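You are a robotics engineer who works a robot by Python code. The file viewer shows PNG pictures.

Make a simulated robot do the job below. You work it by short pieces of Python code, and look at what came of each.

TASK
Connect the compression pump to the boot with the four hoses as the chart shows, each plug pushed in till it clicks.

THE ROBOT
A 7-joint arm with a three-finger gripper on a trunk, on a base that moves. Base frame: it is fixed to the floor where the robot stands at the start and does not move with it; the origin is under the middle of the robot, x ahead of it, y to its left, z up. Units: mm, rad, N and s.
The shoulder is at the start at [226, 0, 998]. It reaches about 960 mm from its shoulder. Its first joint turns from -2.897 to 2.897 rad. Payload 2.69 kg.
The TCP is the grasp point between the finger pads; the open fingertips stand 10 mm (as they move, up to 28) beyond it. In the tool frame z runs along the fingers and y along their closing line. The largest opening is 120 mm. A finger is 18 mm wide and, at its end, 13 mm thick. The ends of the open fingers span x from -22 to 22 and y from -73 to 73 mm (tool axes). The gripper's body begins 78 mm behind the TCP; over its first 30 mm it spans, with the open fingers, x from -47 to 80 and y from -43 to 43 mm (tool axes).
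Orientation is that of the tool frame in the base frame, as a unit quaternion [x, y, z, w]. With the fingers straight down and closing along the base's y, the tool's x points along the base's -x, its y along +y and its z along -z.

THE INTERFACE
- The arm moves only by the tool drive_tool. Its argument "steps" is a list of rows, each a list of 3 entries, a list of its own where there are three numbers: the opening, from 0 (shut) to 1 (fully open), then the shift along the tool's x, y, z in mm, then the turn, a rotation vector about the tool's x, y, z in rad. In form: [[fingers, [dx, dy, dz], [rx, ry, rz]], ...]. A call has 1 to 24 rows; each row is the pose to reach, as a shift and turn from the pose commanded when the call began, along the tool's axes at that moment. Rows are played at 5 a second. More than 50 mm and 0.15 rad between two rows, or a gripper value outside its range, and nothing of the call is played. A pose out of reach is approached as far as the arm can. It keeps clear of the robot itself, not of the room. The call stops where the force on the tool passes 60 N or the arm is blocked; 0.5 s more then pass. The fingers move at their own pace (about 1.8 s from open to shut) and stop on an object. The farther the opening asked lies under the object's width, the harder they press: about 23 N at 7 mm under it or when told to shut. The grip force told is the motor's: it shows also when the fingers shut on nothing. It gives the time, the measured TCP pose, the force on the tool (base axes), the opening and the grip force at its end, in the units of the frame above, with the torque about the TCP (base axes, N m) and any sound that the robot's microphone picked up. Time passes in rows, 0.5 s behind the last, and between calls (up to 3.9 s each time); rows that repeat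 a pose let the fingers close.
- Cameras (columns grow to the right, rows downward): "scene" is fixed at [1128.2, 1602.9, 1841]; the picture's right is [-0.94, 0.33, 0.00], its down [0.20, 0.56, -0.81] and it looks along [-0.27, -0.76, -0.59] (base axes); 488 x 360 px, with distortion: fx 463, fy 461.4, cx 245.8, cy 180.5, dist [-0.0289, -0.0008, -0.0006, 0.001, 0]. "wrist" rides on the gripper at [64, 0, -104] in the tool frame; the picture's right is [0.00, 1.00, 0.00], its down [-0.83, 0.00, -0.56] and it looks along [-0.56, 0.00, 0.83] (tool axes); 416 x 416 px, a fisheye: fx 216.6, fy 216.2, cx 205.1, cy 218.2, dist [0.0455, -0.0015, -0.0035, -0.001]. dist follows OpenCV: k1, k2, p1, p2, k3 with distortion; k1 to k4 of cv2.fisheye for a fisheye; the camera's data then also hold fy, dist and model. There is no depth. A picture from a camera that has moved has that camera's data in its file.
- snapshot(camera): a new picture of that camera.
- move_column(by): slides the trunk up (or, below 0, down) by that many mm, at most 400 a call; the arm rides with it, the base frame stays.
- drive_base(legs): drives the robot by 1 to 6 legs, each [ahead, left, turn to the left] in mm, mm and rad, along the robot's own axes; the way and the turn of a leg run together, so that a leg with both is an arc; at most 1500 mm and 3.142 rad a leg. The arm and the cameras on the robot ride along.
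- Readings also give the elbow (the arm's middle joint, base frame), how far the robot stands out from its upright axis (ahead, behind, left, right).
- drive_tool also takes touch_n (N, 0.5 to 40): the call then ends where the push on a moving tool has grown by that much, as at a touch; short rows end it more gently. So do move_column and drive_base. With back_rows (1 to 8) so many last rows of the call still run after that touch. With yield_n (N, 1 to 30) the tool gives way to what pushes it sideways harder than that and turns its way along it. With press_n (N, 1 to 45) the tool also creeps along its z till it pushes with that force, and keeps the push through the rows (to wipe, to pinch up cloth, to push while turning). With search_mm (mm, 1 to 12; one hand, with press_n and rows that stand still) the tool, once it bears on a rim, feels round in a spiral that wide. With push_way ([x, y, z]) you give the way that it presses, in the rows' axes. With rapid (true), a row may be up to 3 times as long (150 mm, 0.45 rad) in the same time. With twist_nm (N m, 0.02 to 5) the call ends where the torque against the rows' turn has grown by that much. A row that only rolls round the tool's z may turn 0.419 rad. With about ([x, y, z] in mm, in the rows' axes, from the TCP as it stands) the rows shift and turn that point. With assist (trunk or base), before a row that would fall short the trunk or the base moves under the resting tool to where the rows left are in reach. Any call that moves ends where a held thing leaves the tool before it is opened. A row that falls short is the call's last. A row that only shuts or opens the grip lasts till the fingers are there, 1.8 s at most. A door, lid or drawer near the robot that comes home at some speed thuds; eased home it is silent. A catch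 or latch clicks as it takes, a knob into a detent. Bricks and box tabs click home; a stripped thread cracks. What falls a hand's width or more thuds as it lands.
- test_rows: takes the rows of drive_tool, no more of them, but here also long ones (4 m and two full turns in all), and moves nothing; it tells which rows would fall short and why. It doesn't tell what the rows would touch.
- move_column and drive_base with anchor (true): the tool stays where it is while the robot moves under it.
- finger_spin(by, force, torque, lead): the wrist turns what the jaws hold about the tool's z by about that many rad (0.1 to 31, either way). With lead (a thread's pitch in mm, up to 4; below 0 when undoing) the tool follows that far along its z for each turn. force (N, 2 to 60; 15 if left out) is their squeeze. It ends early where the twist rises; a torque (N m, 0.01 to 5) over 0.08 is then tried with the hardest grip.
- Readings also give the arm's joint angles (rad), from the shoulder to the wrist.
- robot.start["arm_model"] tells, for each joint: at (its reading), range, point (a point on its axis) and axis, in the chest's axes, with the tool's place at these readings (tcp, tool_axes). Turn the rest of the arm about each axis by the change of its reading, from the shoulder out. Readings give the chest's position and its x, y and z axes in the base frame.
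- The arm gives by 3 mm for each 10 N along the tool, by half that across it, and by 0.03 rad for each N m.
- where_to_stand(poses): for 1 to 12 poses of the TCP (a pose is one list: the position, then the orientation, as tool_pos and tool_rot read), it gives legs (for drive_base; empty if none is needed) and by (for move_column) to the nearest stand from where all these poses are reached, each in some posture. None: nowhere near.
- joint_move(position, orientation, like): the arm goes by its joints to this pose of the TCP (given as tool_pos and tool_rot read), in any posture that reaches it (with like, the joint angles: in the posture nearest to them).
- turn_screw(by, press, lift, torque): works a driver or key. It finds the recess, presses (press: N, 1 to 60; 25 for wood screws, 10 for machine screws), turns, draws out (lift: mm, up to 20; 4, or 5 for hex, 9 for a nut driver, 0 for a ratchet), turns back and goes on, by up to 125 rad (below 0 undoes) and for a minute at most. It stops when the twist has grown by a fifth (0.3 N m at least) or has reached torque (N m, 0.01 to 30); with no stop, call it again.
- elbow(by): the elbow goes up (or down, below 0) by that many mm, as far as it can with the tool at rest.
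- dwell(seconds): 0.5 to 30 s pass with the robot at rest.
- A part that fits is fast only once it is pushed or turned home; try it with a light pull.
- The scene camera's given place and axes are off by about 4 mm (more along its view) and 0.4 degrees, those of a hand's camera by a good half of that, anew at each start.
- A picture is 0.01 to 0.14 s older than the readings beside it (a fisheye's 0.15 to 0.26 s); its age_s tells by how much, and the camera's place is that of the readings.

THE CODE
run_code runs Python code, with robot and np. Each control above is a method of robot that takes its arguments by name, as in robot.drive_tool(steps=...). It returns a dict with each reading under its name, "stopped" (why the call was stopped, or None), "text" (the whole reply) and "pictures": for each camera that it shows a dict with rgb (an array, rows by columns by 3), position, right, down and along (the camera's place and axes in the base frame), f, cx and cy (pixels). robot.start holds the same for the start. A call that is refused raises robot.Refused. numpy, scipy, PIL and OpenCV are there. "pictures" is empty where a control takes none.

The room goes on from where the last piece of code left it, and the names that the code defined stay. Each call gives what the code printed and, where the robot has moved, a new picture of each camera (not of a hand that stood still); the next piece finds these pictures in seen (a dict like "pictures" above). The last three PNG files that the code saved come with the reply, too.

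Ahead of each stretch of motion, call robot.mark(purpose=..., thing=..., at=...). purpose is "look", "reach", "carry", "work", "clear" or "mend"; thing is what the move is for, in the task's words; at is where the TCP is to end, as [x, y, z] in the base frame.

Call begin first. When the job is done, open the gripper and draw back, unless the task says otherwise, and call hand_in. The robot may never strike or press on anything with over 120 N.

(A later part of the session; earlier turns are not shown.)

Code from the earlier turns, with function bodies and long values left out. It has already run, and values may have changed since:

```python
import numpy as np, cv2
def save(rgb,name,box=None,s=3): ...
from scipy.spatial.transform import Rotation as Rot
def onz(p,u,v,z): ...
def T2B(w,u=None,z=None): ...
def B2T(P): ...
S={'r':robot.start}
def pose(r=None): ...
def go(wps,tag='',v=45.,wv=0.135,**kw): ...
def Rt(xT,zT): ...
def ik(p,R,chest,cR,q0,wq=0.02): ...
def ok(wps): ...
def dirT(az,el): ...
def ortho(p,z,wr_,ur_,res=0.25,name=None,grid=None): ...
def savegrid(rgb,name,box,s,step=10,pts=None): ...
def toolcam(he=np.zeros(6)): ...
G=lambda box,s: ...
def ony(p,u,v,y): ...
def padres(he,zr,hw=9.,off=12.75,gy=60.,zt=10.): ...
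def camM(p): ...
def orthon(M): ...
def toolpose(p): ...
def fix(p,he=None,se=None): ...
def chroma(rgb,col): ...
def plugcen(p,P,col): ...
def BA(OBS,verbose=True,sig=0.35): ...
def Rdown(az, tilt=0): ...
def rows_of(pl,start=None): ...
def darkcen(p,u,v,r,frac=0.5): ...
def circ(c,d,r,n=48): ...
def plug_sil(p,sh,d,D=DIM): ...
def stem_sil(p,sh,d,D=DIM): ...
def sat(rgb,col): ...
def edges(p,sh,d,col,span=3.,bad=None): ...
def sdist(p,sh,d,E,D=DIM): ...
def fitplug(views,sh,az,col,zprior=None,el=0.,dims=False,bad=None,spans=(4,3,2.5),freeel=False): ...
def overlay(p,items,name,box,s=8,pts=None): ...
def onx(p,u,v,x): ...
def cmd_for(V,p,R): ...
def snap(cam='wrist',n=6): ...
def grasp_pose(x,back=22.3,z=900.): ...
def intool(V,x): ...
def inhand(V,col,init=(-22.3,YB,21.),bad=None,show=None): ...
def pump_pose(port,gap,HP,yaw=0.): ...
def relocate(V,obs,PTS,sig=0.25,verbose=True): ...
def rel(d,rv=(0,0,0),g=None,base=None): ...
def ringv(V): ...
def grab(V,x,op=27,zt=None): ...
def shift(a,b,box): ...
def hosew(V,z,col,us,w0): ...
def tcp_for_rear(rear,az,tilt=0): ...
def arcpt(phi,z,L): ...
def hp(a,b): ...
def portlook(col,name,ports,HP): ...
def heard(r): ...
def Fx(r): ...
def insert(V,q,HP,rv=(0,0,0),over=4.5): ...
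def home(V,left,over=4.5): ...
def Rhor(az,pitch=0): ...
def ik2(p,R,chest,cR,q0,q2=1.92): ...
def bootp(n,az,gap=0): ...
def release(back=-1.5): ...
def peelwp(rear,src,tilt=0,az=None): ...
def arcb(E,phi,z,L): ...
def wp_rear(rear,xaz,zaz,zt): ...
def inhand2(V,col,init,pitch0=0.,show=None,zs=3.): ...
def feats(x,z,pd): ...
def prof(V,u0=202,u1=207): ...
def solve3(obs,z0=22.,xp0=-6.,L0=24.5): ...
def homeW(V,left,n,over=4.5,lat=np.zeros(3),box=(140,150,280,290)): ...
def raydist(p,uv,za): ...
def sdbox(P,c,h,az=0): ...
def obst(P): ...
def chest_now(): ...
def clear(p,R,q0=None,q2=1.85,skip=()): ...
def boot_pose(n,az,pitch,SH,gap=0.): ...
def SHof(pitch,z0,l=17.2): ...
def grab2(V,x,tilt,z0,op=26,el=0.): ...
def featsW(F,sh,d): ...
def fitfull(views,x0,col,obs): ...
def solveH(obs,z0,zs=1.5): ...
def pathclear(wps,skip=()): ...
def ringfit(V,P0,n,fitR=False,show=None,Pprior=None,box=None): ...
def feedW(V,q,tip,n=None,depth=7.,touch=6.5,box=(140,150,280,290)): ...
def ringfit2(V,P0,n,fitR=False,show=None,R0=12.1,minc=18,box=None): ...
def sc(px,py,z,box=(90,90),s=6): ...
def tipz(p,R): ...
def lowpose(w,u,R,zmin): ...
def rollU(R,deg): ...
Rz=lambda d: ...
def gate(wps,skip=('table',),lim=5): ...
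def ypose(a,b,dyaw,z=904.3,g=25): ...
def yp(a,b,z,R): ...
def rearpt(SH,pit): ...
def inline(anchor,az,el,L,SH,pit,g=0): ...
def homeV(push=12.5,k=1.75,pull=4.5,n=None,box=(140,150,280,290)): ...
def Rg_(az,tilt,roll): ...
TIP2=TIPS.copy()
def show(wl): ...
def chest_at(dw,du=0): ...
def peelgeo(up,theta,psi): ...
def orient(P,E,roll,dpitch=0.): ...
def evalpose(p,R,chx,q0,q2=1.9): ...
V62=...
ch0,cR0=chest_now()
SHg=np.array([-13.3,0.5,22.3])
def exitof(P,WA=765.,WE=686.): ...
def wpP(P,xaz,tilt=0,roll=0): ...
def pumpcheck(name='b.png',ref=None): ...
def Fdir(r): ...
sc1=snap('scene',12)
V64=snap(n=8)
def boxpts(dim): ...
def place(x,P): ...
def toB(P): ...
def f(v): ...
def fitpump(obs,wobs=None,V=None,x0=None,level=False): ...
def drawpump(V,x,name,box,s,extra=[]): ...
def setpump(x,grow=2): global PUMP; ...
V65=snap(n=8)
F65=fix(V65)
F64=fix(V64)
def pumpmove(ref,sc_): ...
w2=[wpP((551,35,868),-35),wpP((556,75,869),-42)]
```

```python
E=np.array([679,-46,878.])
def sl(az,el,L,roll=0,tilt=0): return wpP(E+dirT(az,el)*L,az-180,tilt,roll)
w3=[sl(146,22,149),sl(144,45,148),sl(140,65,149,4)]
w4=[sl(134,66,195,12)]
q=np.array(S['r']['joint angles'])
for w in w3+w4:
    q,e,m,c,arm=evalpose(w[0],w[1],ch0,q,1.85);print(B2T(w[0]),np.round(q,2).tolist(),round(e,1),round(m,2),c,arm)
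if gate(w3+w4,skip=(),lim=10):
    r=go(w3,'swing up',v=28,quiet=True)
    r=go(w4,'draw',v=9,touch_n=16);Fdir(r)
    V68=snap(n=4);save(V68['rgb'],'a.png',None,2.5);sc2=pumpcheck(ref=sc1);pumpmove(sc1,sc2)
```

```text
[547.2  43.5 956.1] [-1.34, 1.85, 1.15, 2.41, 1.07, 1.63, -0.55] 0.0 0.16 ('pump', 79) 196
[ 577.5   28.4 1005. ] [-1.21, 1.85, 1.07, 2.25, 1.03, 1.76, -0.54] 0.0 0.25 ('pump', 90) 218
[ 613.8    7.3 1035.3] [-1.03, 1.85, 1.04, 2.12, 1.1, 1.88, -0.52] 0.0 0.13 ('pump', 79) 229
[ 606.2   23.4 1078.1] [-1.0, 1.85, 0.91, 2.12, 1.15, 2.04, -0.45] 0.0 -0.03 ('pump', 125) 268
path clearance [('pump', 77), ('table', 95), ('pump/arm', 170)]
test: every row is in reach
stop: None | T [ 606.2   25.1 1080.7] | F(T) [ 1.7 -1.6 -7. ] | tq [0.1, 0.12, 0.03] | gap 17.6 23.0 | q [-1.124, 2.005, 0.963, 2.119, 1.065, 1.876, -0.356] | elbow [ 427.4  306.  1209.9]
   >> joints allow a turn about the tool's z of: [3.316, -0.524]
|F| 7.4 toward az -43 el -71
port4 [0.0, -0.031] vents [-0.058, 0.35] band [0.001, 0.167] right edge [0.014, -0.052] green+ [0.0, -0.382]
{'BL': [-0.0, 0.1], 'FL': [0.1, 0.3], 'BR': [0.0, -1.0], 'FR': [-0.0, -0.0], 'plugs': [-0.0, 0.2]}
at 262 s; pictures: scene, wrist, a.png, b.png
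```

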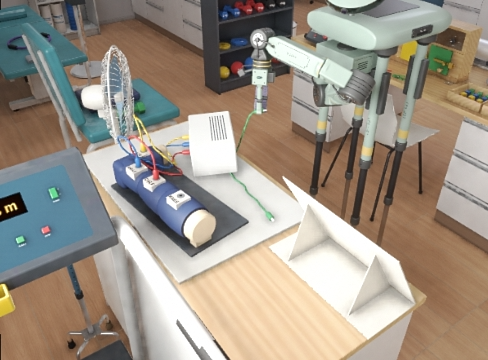

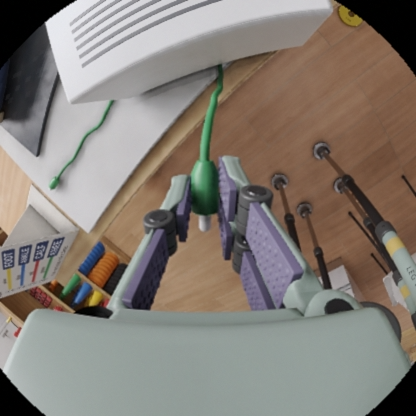

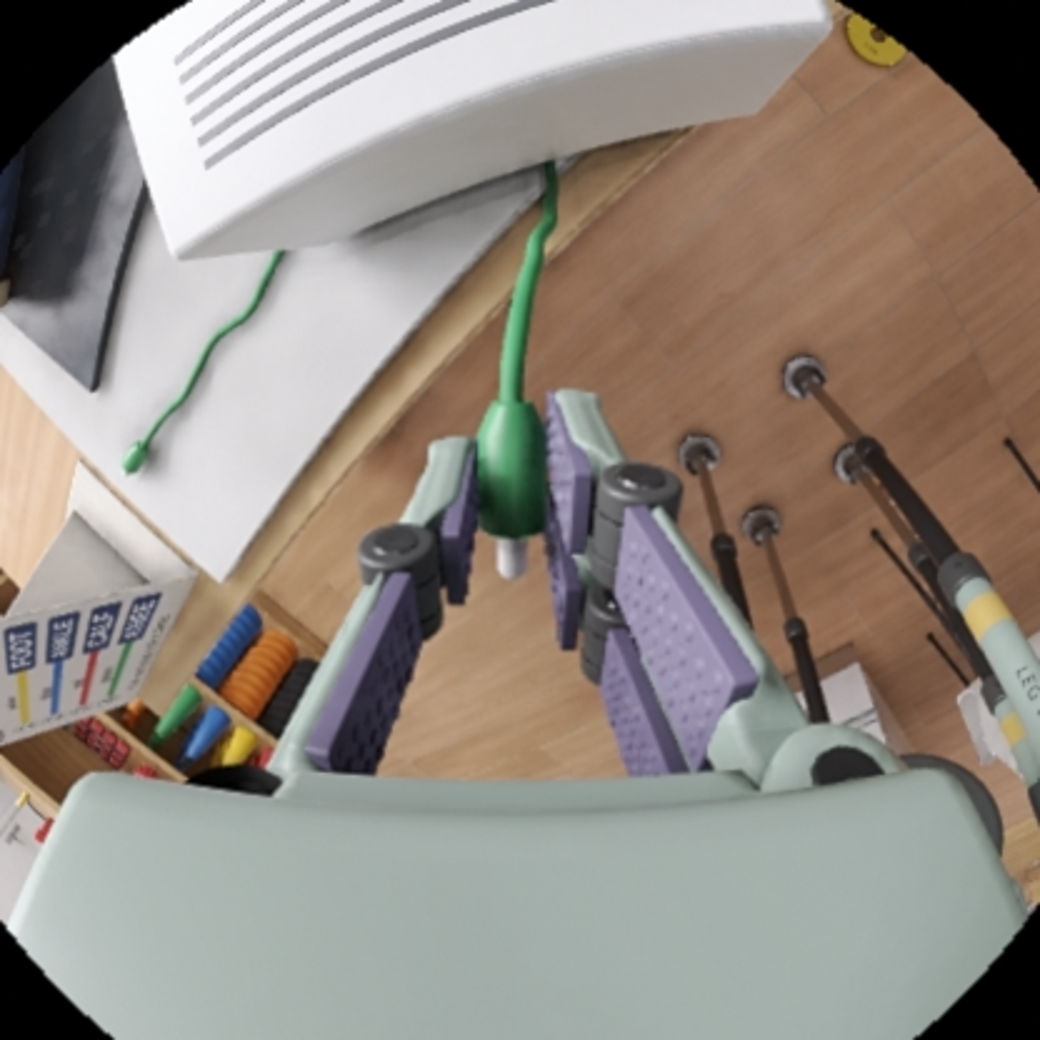

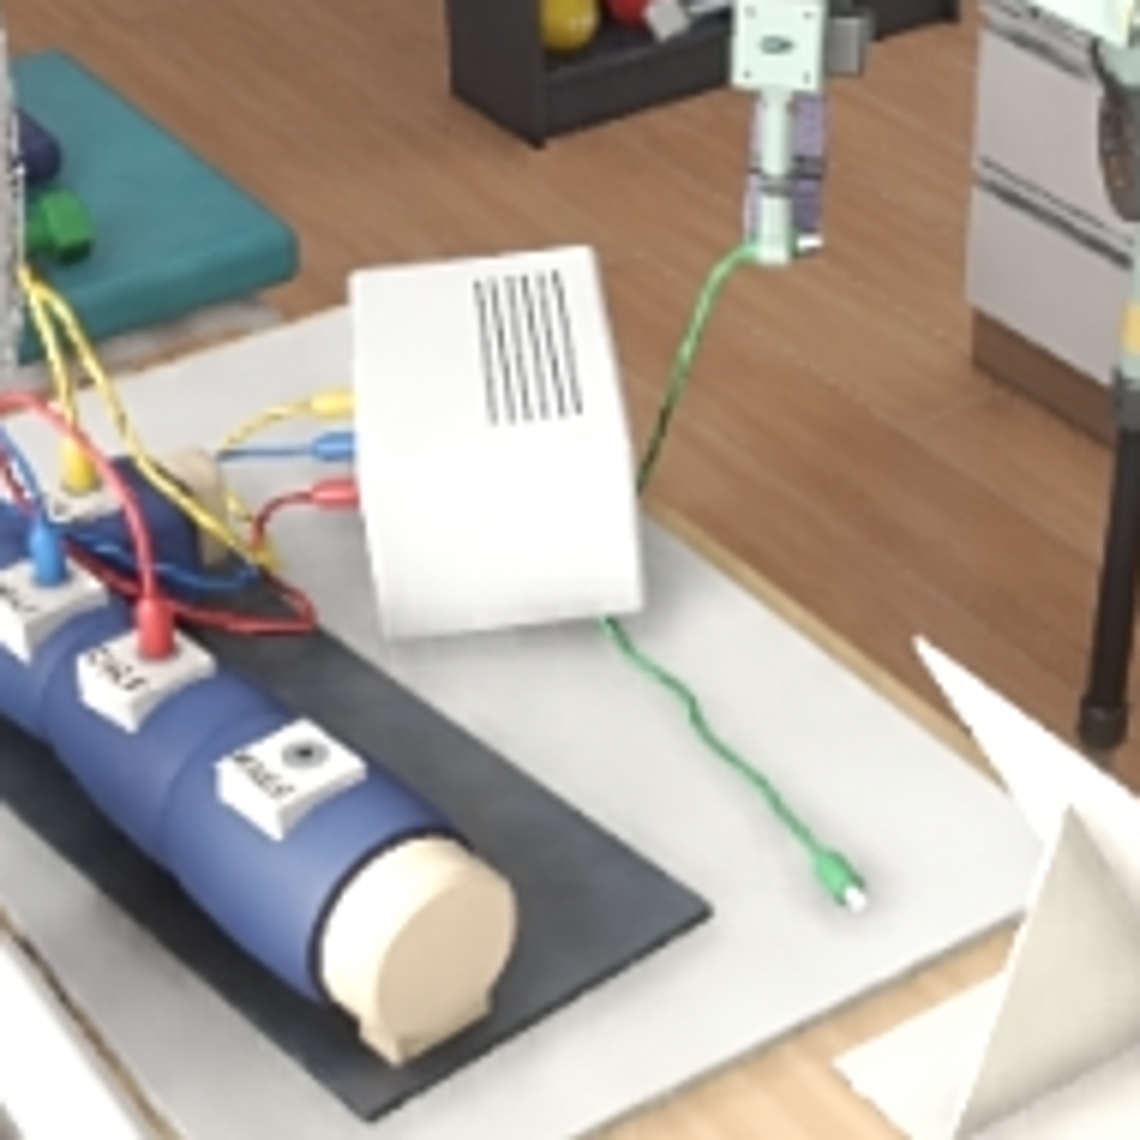

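```python
F_=fix(V68);E=B2T(onz(F_,549/2.5-.3,162/2.5-.3,878));print('exit',E)
print('corners',B2T(onz(F_,758/2.5,113/2.5,880)),B2T(onz(F_,828/2.5,18/2.5,1000)),B2T(onz(F_,180/2.5,257/2.5,998)))
Pr=B2T(pose()[0]+pose()[1]@rearpt(SHg,0));print(Pr,np.linalg.norm(Pr-E))
w4=[sl(118,62,235,22),sl(110,58,275,30)]
q=np.array(S['r']['joint angles'])
for w in w4:
    q,e,m,c,arm=evalpose(w[0],w[1],ch0,q,2.0);print(B2T(w[0]),np.round(q,2).tolist(),round(e,1),round(m,2),c,arm)
if gate(w4,skip=(),lim=10):
    r=go(w4,'draw',v=10,touch_n=9);Fdir(r)
    V69=snap(n=4);save(V69['rgb'],'a.png',None,2.5);sc2=pumpcheck(ref=sc1);pumpmove(sc1,sc2)
```

```text
exit [687.5 -29.5 878. ]
corners [ 635.5 -126.4  880. ] [ 645.2 -131.9 1000. ] [761.6  87.3 998. ]
[ 623.8   12.7 1058.6] 196.15167703718018
[ 618.8   83.  1106.4] [-1.34, 2.0, 0.87, 2.17, 1.2, 1.81, 0.09] 0.0 0.16 ('pump', 160) 310
[ 620.4  123.7 1130.8] [-1.54, 2.0, 0.79, 2.2, 1.24, 1.68, 0.37] 0.0 0.16 ('pump', 192) 342
path clearance [('pump', 129), ('table', 235), ('pump/arm', 278)]
test: every row is in reach
stop: None | T [ 620.1  124.7 1134.3] | F(T) [ 1.4 -1.3 -5.4] | tq [0.06, 0.11, 0.03] | gap 17.8 22.9 | q [-1.454, 1.923, 0.756, 2.19, 1.29, 1.805, 0.342] | elbow [ 325.9  355.7 1185.3]
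   >> joints allow a turn about the tool's z of: [2.618, -0.349]
|F| 5.7 toward az -44 el -70
port4 [0.0, -0.012] vents [0.004, -0.62] band [0.0, 0.148] right edge [0.005, 0.095] green+ [-0.025, 0.276]
{'BL': [0.2, 0.5], 'FL': [0.2, 0.3], 'BR': [-0.0, -0.7], 'FR': [0.0, 0.1], 'plugs': [0.0, 0.2]}
at 268 s; pictures: scene, wrist, a.png, b.png
```

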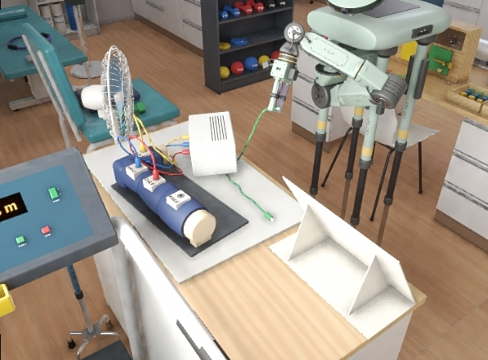

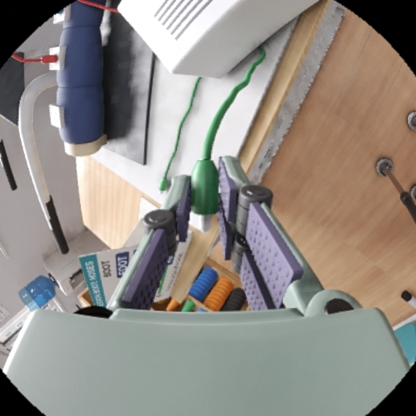

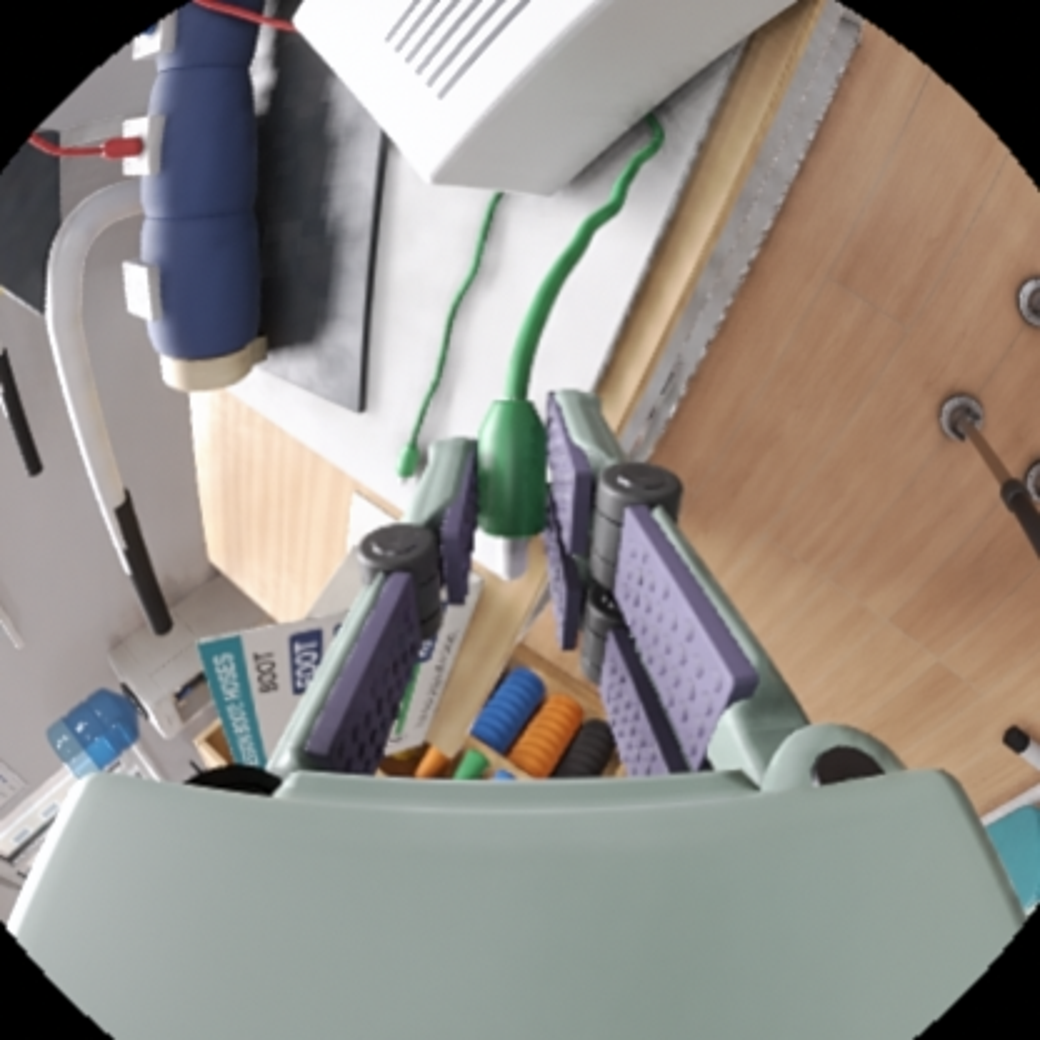

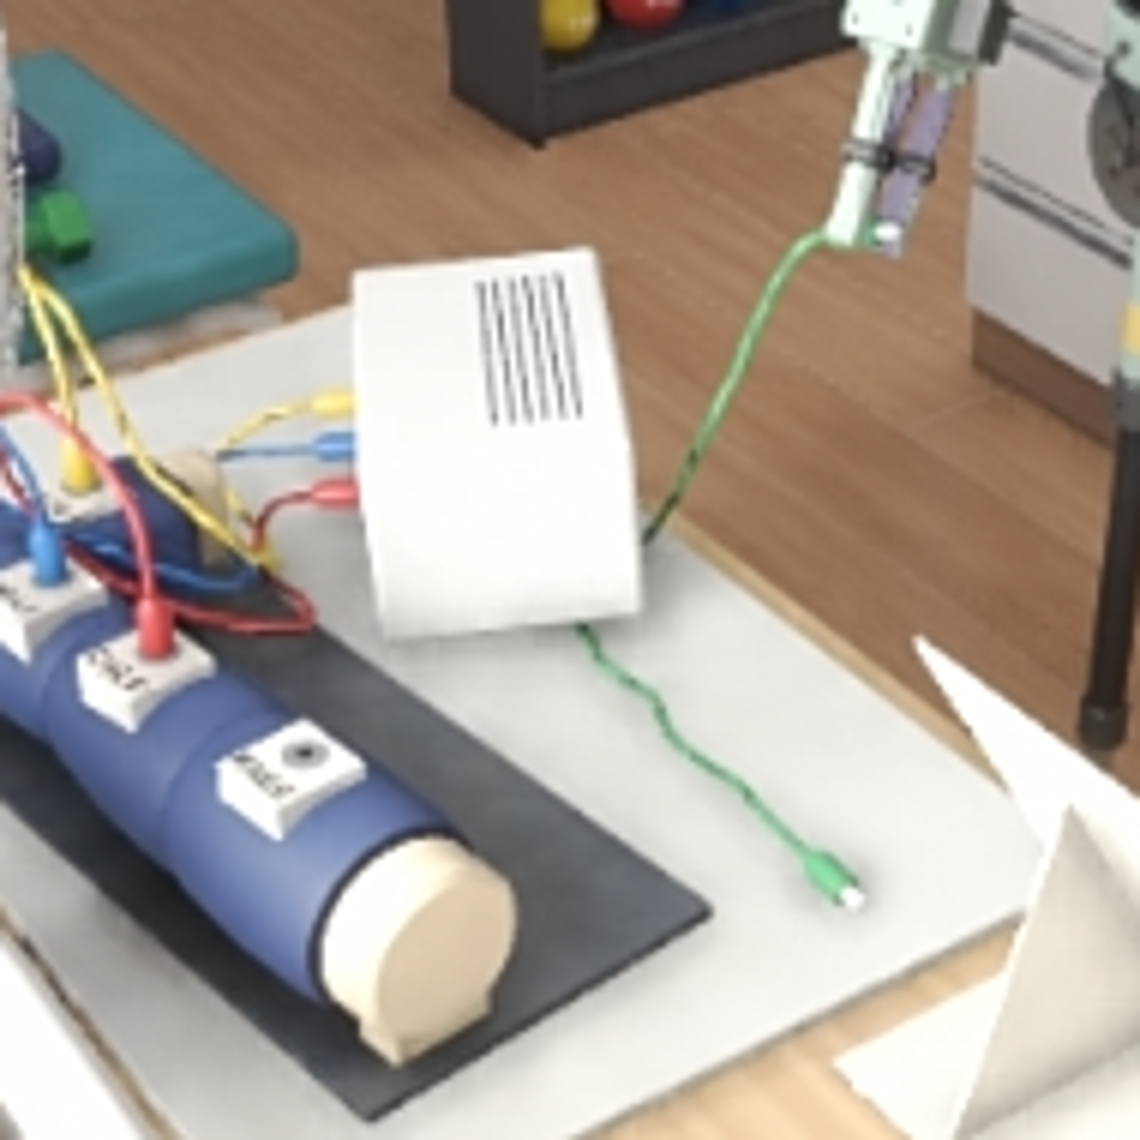

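```python
F_=fix(V69);E=B2T(onz(F_,651/2.5-.3,117/2.5-.3,877));print('exit',E,'side',B2T(onz(fix(sc2),130+578/6-.5,70+625/6-.5,873)))
Pr=B2T(pose()[0]+pose()[1]@rearpt(SHg,0));print(Pr,np.linalg.norm(Pr-E))
w4=[sl(112,56,320,35),sl(106,53,365,40)]
q=np.array(S['r']['joint angles'])
for w in w4:
    q,e,m,c,arm=evalpose(w[0],w[1],ch0,q,1.95);print(B2T(w[0]),np.round(q,2).tolist(),round(e,1),round(m,2),c,arm)
if gate(w4,skip=(),lim=10):
    r=go(w4,'draw',v=10,touch_n=9);Fdir(r)
    V70=snap(n=4);save(V70['rgb'],'a.png',None,2.5);sc2=pumpcheck(ref=sc1);pumpmove(sc1,sc2)
```

```text
exit [712.9  17.8 877. ] side [787.2  68.8 873. ]
[ 637.2  108.5 1114.5] 265.29556816702416
[ 626.5  198.7 1160.8] [-1.68, 1.95, 0.77, 2.12, 1.33, 1.66, 0.55] 0.0 0.21 ('pump', 232) 379
[ 633.1  245.5 1185.9] [-1.82, 1.95, 0.79, 2.05, 1.31, 1.49, 0.82] 0.0 0.21 ('pump', 263) 411
path clearance [('pump', 198), ('table', 275), ('chart', 293), ('pump/arm', 347)]
test: every row is in reach
stop: None | T [ 634.7  243.4 1187. ] | F(T) [ 2.6 -4.4 -9. ] | tq [0.16, 0.16, -0.03] | gap 17.8 22.8 | q [-1.644, 1.806, 0.698, 2.044, 1.433, 1.723, 0.785] | elbow [ 258.4  375.9 1150.3]
   >> joints allow a turn about the tool's z of: [2.094, -2.793]
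|F| 10.3 toward az -59 el -60
port4 [0.0, -0.2] vents [1.345, 0.505] band [0.686, -0.332] right edge [-0.002, -0.1] green+ [0.0, -8.044]
{'BL': [0.0, -0.0], 'FL': [0.6, 0.2], 'BR': [-0.2, -8.5], 'FR': [-0.0, 0.0], 'plugs': [0.4, -0.6]}
at 274 s; pictures: scene, wrist, a.png, b.png
```

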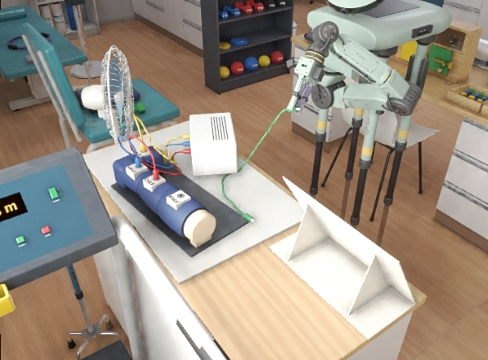

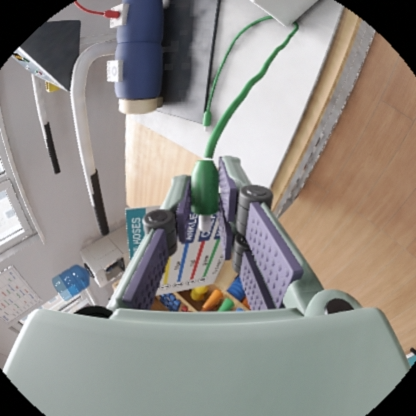

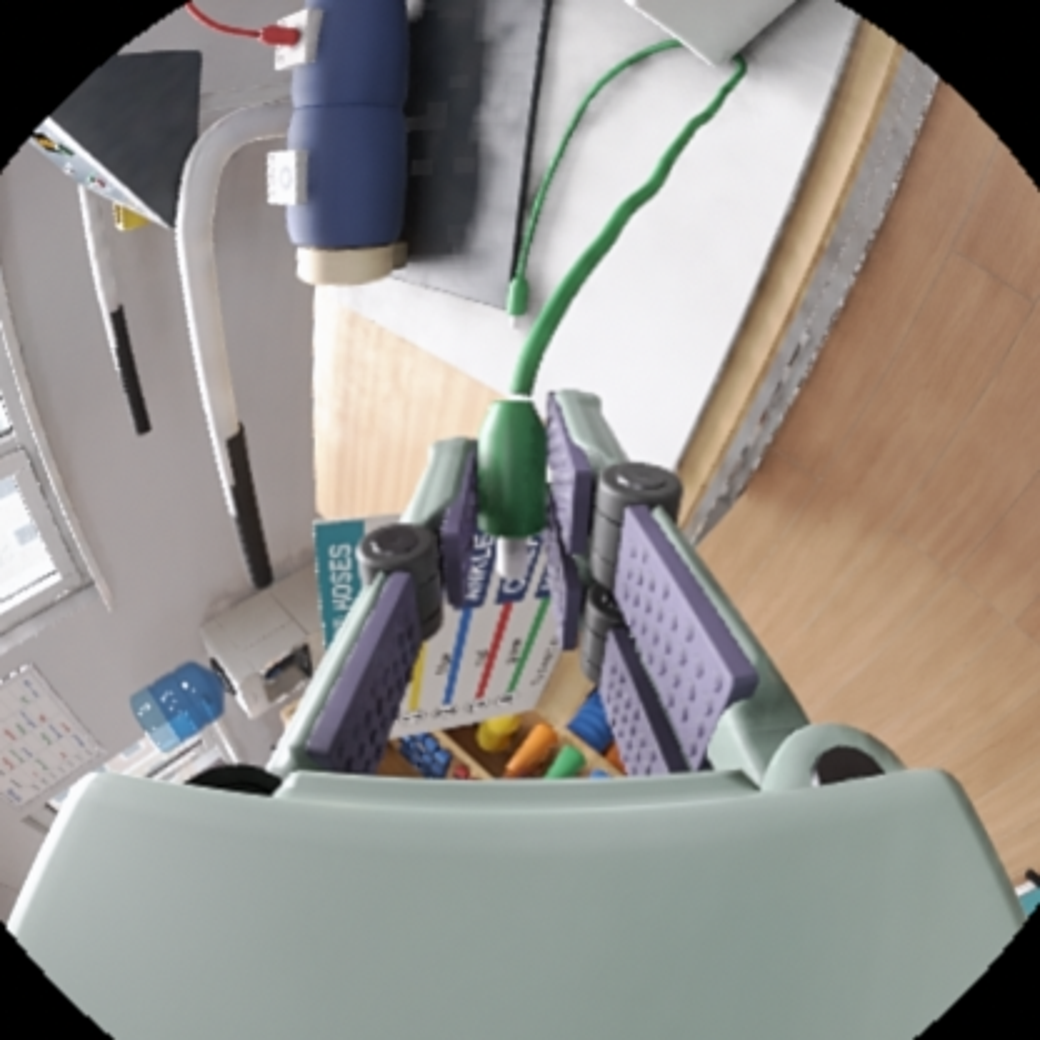

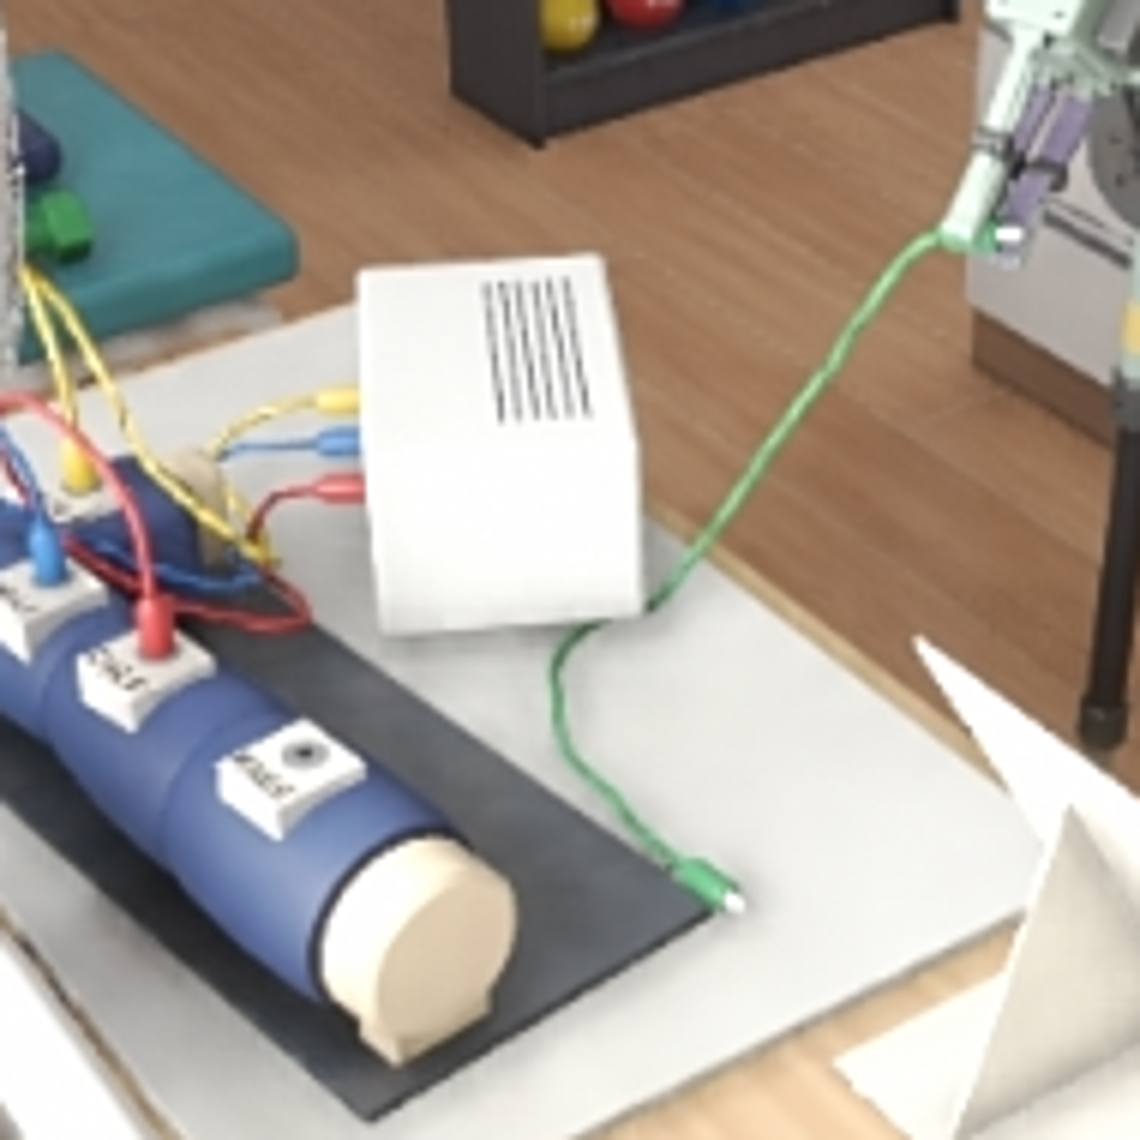

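```python
F_=fix(V70);E=B2T(onz(F_,735/2.5-.3,58/2.5-.3,882));print('exit',E,'corner',B2T(onz(F_,717/2.5-.3,66/2.5-.3,884)))
Pr=B2T(pose()[0]+pose()[1]@rearpt(SHg,0));L=np.linalg.norm(Pr-E);print(Pr,L)
w4=[sl(108,49,L+2,36),sl(97,41,L+10,30,5),sl(94,38,L+25,28,8)]
q=np.array(S['r']['joint angles'])
for w in w4:
    q,e,m,c,arm=evalpose(w[0],w[1],ch0,q,1.9);print(B2T(w[0]),np.round(q,2).tolist(),round(e,1),round(m,2),c,arm)
if gate(w4,skip=(),lim=25):
    r=go(w4,'slide off',v=12,touch_n=11);Fdir(r)
    V71=snap(n=4);save(V71['rgb'],'a.png',None,2.5);sc2=pumpcheck(ref=sc1);pumpmove(sc1,sc2)
```

```text
exit [744.5  81.7 882. ] corner [754.1  91.  884. ]
[ 653.8  226.9 1169.3] 334.4660980797846
[ 657.7  307.9 1154.3] [-1.77, 1.9, 0.92, 1.93, 1.38, 1.51, 0.93] 0.0 0.26 ('chart', 224) 383
[ 699.9  357.7 1129.3] [-1.65, 1.9, 1.07, 1.7, 1.39, 1.52, 1.29] 0.0 0.26 ('chart', 152) 310
[ 713.5  381.7 1126. ] [-1.6, 1.9, 1.1, 1.61, 1.42, 1.54, 1.42] 0.0 0.26 ('chart', 129) 289
path clearance [('chart', 129), ('table', 256), ('pump', 262)]
test: every row is in reach
stop: None | T [ 713.6  378.7 1128.7] | F(T) [ 1.4 -4.1 -4.8] | tq [-0.02, 0.02, -0.07] | gap 17.8 23.2 | q [-1.517, 1.773, 0.969, 1.6, 1.562, 1.707, 1.403] | elbow [ 309.9  376.4 1129.8]
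   >> joints allow a turn about the tool's z of: [1.571, -4.363]
|F| 6.5 toward az -71 el -48
port4 [-0.004, -0.478] vents [0.112, 9.275] band [0.003, -0.202] right edge [-0.002, -0.061] green+ [0.0, -7.967]
{'BL': [0.1, 0.2], 'FL': [0.2, 0.2], 'BR': [-0.0, -0.7], 'FR': [0.0, 0.1], 'plugs': [0.0, -1.1]}
at 282 s; pictures: scene, wrist, a.png, b.png
```

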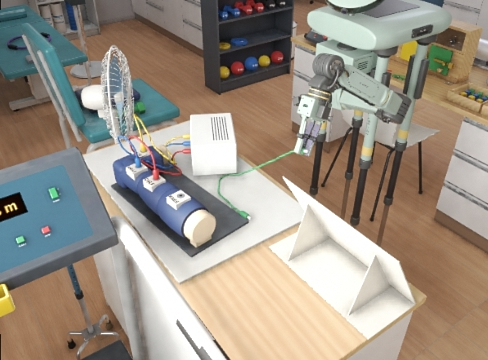

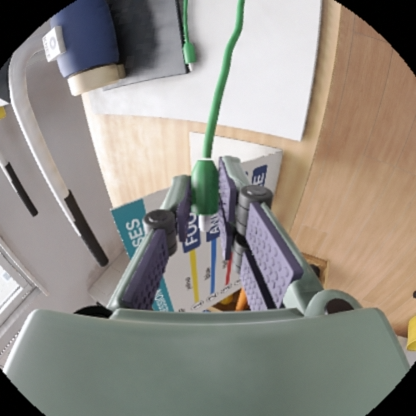

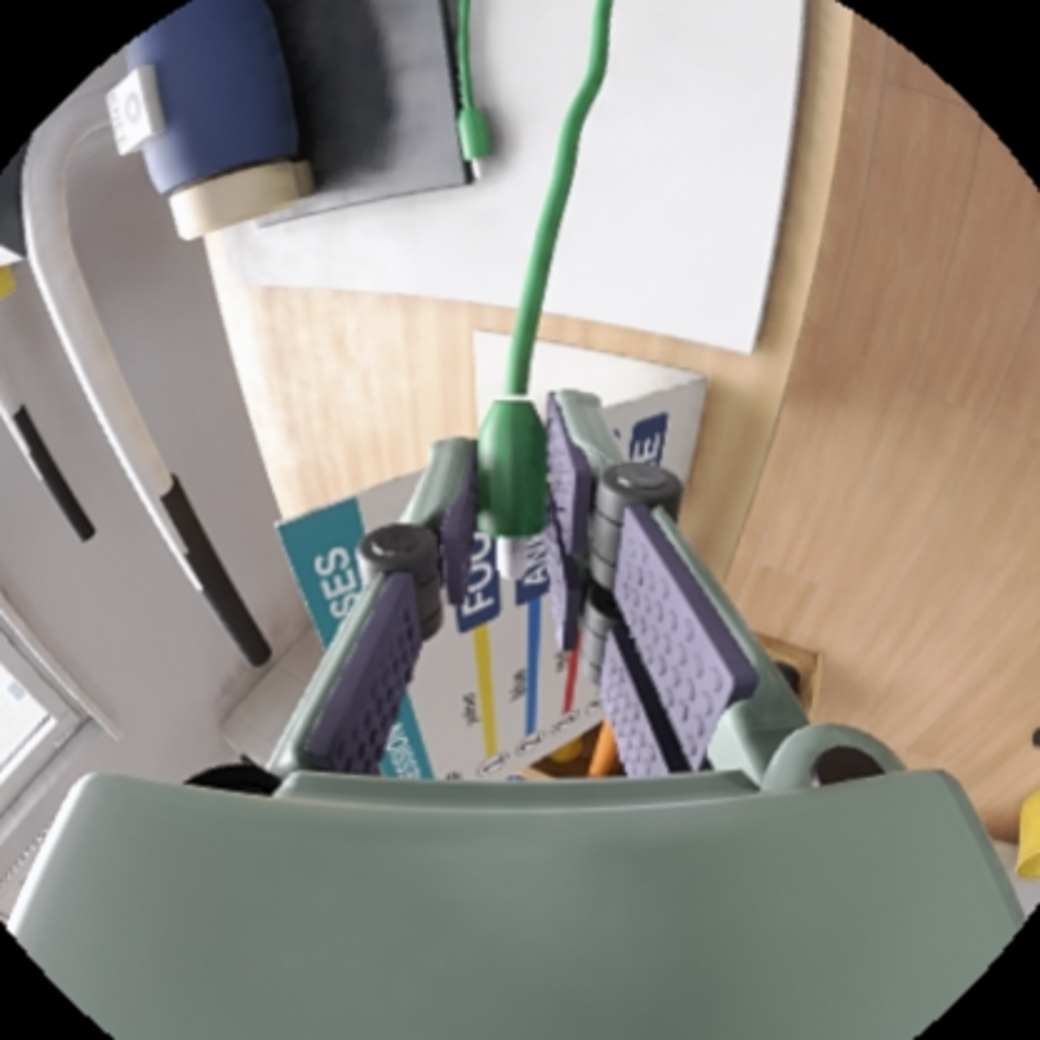

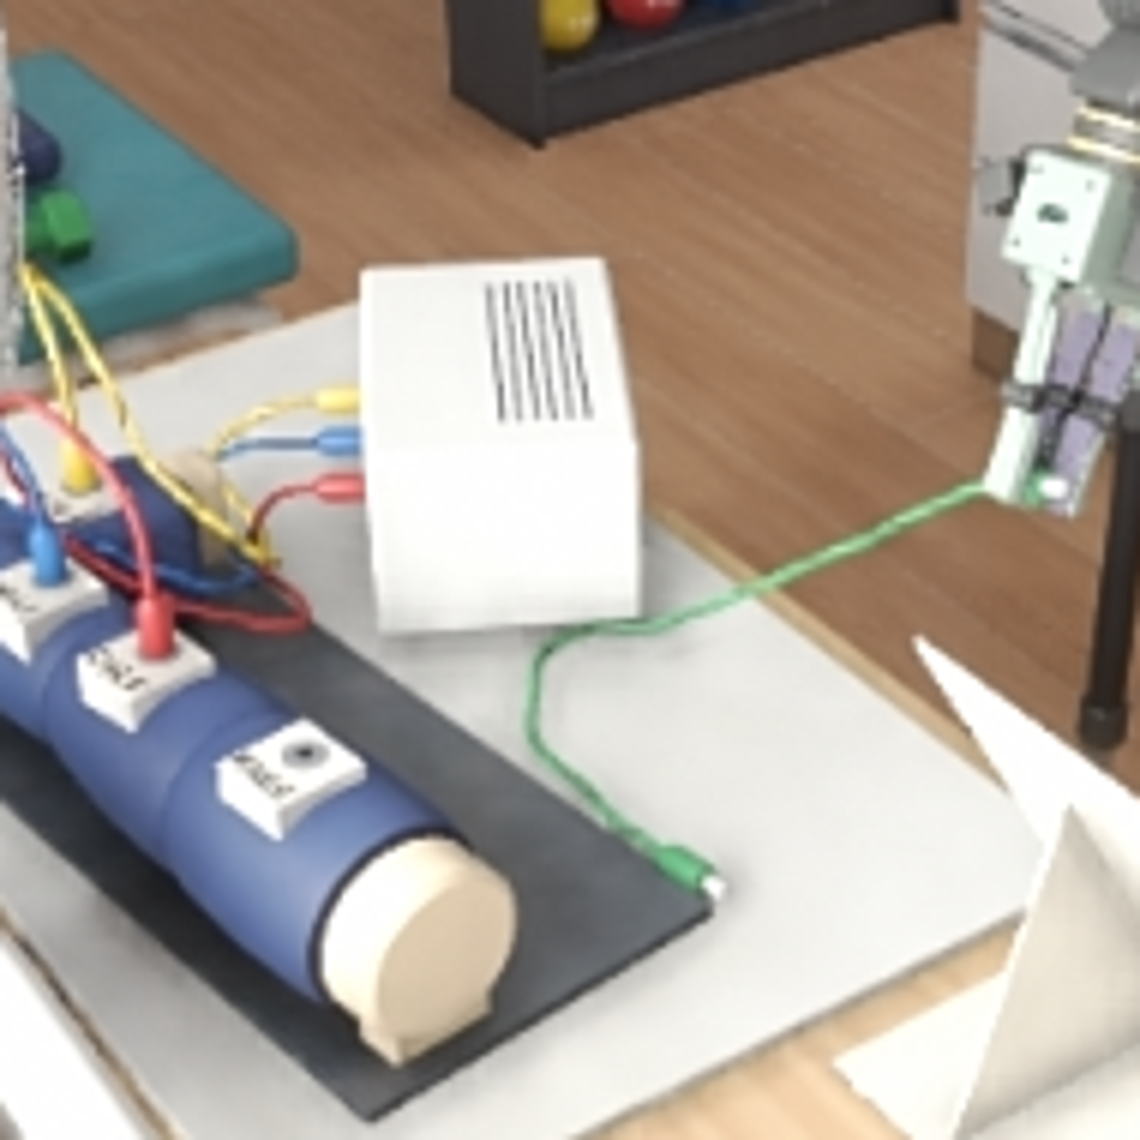

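```python
E=B2T(onz(fix(sc2),130+612/6-.5,70+626/6-.5,874));Pr=B2T(pose()[0]+pose()[1]@rearpt(SHg,0));L=np.linalg.norm(Pr-E);print(E,Pr,L)
w4=[sl(82,38,L+2,20,8),sl(66,35,L+12,12,10),sl(60,34,L+30,10,10)]
q=np.array(S['r']['joint angles'])
for w in w4:
    q,e,m,c,arm=evalpose(w[0],w[1],ch0,q,1.9);print(B2T(w[0]),np.round(q,2).tolist(),round(e,1),round(m,2),c,arm)
if gate(w4,skip=(),lim=25):
    r=go(w4,'slide off',v=16,touch_n=11);Fdir(r)
    V72=snap(n=4);save(V72['rgb'],'a.png',None,2.5);sc3=pumpcheck(ref=sc1)
```

```text
[771.6  82.8 874. ] [ 724.8  361.2 1106. ] 365.4587943779637
[ 807.4  388.4 1124.1] [-1.21, 1.9, 1.17, 1.11, 1.51, 1.69, 1.76] 0.0 0.26 ('chart', 69) 224
[ 900.6  382.5 1115.8] [-0.62, 1.94, 1.0, 0.2, 2.02, 1.75, 2.42] 7.1 0.17 ('chart', 53) 194
[ 941.2  383.1 1120.5] [-0.58, 1.93, 0.96, 0.2, 2.09, 1.67, 2.5] 33.4 0.16 ('chart', 85) 193
path clearance [('chart', 48), ('leg', 170), ('KNEE', 181), ('chart/arm', 200)]
test: would fall short: row 2, 3 (row 2: the arm is stretched; short by 12.0 mm and 0.035 rad; no clear posture reaches the last pose from here; it does with the base 200.0 mm ahead and 0.0 to the left; it does with the tool turned by [0.262, -0.454, 0.0] rad about the base axes; with assist the robot looks for a place from which the rows are in reach)
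at 282 s; pictures: scene, wrist
```

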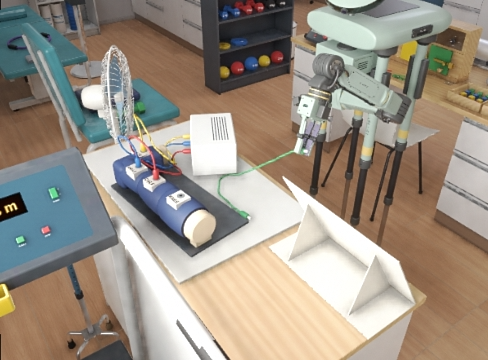

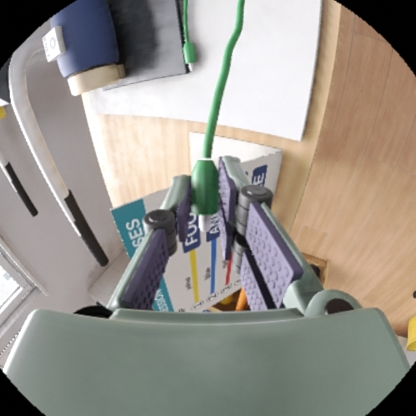

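```python
w4=[sl(82,38,L+2,24,20),sl(69,36,L+12,18,30),sl(64,35,L+28,16,32)]
q=np.array(S['r']['joint angles'])
for w in w4:
    q,e,m,c,arm=evalpose(w[0],w[1],ch0,q,1.9);print(B2T(w[0]),np.round(q,2).tolist(),round(e,1),round(m,2),c,arm)
if gate(w4,skip=(),lim=25):
    r=go(w4,'slide off',v=16,touch_n=11);Fdir(r)
    V72=snap(n=4);save(V72['rgb'],'a.png',None,2.5);sc3=pumpcheck(ref=sc1)
```

```text
[ 805.2  383.5 1126.8] [-1.32, 1.9, 1.18, 1.37, 1.63, 1.57, 1.68] 0.0 0.26 ('chart', 82) 240
[ 877.8  377.3 1125. ] [-1.1, 1.9, 1.25, 1.17, 1.79, 1.54, 1.95] 0.0 0.26 ('chart', 59) 217
[ 910.7  380.8 1129.2] [-0.99, 1.9, 1.26, 1.0, 1.83, 1.51, 2.09] 0.0 0.26 ('chart', 71) 208
path clearance [('chart', 59), ('leg', 185), ('KNEE', 195), ('chart/arm', 230)]
test: every row is in reach
stop: None | T [ 911.5  380.4 1131. ] | F(T) [-0.1 -0.2 -0.5] | tq [-0.0, -0.01, -0.02] | gap 17.6 23.3 | q [-0.998, 1.918, 1.279, 1.002, 1.803, 1.501, 2.093] | elbow [ 474.4  291.4 1170.5]
   >> joints allow a turn about the tool's z of: [0.873, -5.236]
|F| 0.5 toward az -106 el -68
port4 [0.0, -0.241] vents [0.026, 9.116] band [0.002, -0.298] right edge [0.018, 0.005] green+ [0.034, 5.034]
at 290 s; pictures: scene, wrist, a.png, b.png
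```

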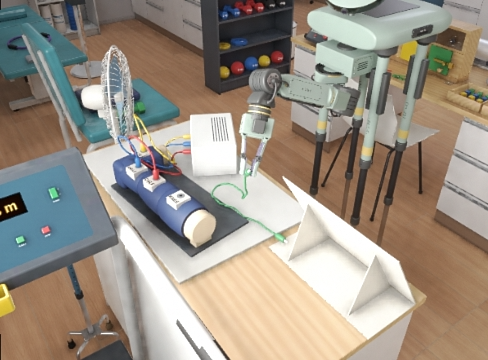

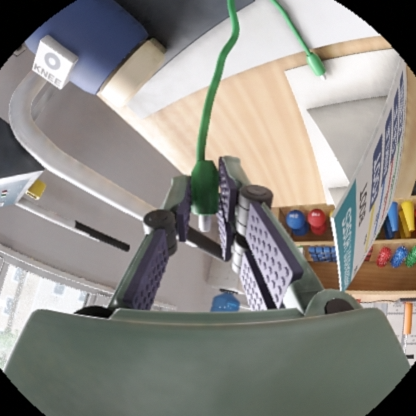

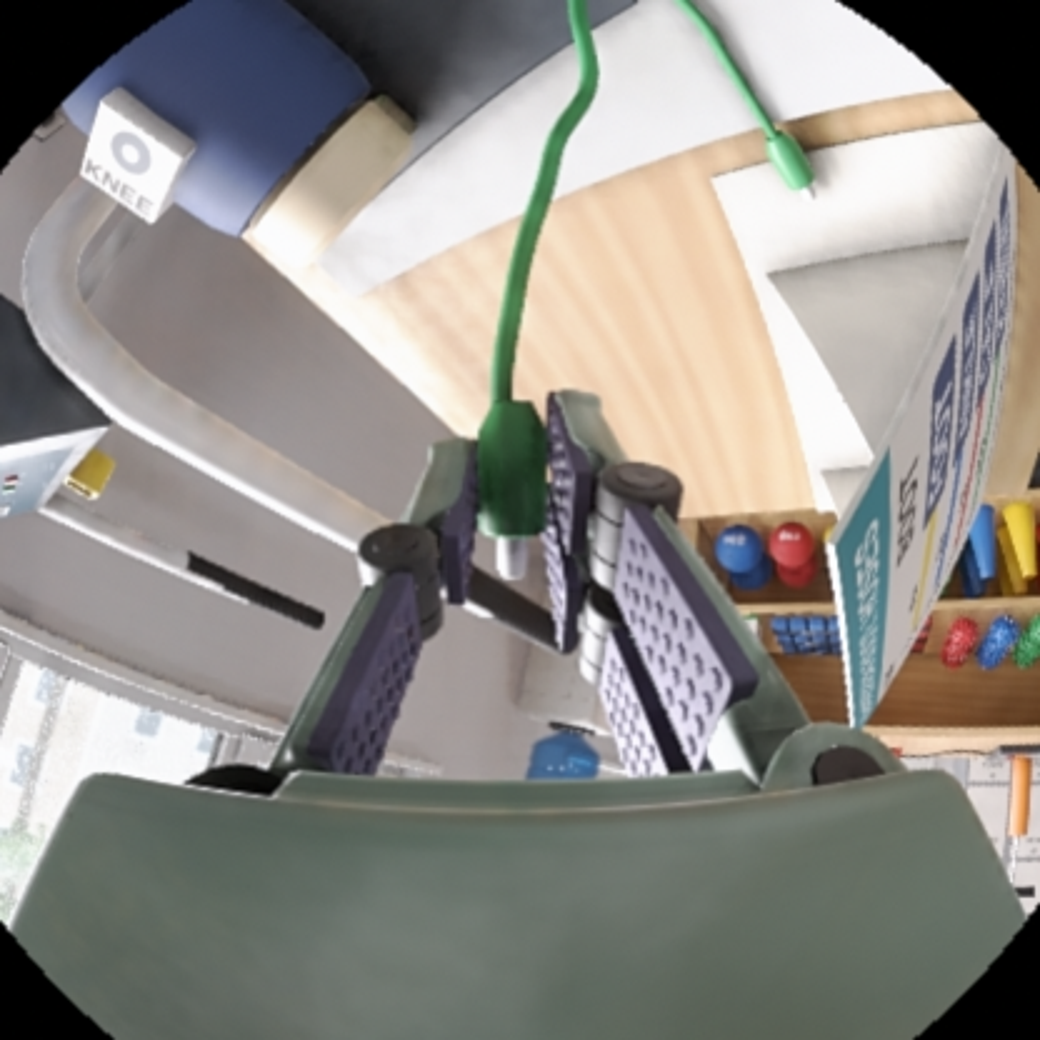

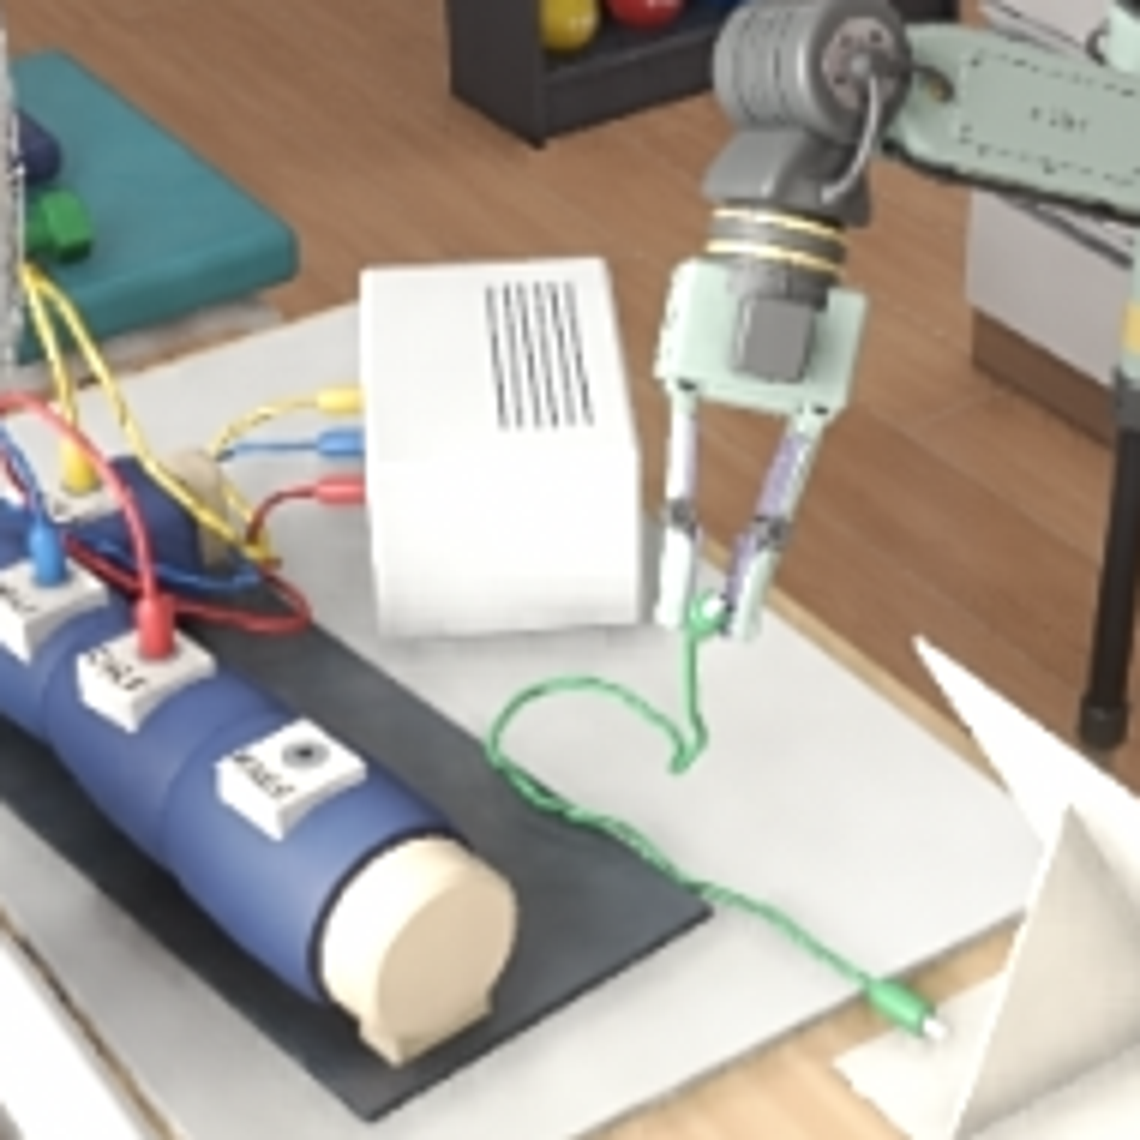

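```python
sc3=snap('scene',10);savegrid(np.clip((sc3['rgb'].astype(float)-150)*2.4,0,255),'c.png',(165,100,255,190),12,5)
X2=np.array([763,-55,870,-30,0,0.]);setpump(X2)
V72=snap(n=6);savegrid(V72['rgb'],'b.png',(170,140,240,240),10,5)
Rl=Rdown(-87,0)
wps=[(T2B(850,362,1060),Rdown(-100,20)@Rot.from_rotvec([np.radians(8),0,0]).as_matrix(),0),(T2B(785,362,975),Rdown(-90,6),0),(T2B(767,368,925),Rl,0)]
wd=[(T2B(767,368,903.0),Rl,0)]
q=np.array(S['r']['joint angles'])
for w in wps+wd:
    q,e,m,c,arm=evalpose(w[0],w[1],ch0,q,1.85);print(B2T(w[0]),np.round(q,2).tolist(),round(e,1),round(m,2),c,arm)
if gate(wps+wd,lim=15):
    robot.mark(purpose='carry',thing='green plug: lay it on the board to shift the grip toward its rear',at=[float(v) for v in wd[0][0]])
    r=go(wps,'down',v=35,quiet=True)
    r=go(wd,'lay',v=10,touch_n=3)
    V73=snap(n=6);save(V73['rgb'],'a.png',None,2.5)
    t,R=toolpose(V73);print(B2T(t),np.round((TIP2@R.T+t)[:,2],1))
```

```text
[ 850.  362. 1060.] [-1.03, 1.85, 1.3, 1.12, 1.77, 1.76, 1.71] 0.0 0.25 ('chart', 68) 185
[785. 362. 975.] [-1.16, 1.85, 1.49, 1.22, 1.44, 1.74, 1.5] 0.0 0.26 ('chart', 50) 111
[767. 368. 925.] [-1.24, 1.85, 1.62, 1.28, 1.29, 1.61, 1.48] 0.0 0.31 ('chart', 34) 71
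[767. 368. 903.] [-1.24, 1.85, 1.67, 1.3, 1.27, 1.55, 1.48] 0.0 0.31 ('chart', 34) 62
path clearance [('chart', 34), ('chart/arm', 62), ('leg', 158), ('KNEE', 183)]
test: every row is in reach
stop: None | T [766.  368.5 906.9] | F(T) [ 0.5 -0.1  1. ] | tq [-0.01, -0.03, -0.01] | gap 17.9 22.9 | q [-1.241, 1.684, 1.442, 1.3, 1.497, 1.728, 1.456] | elbow [ 413.6  356.2 1086.1]
   >> joints allow a turn about the tool's z of: [1.396, -4.538]
[766.5 366.9 906.4] [876.4 876.4 876.5 876.5 876.3 876.3 876.4 876.3]
at 294 s; pictures: scene, wrist, c.png, b.png, a.png
```

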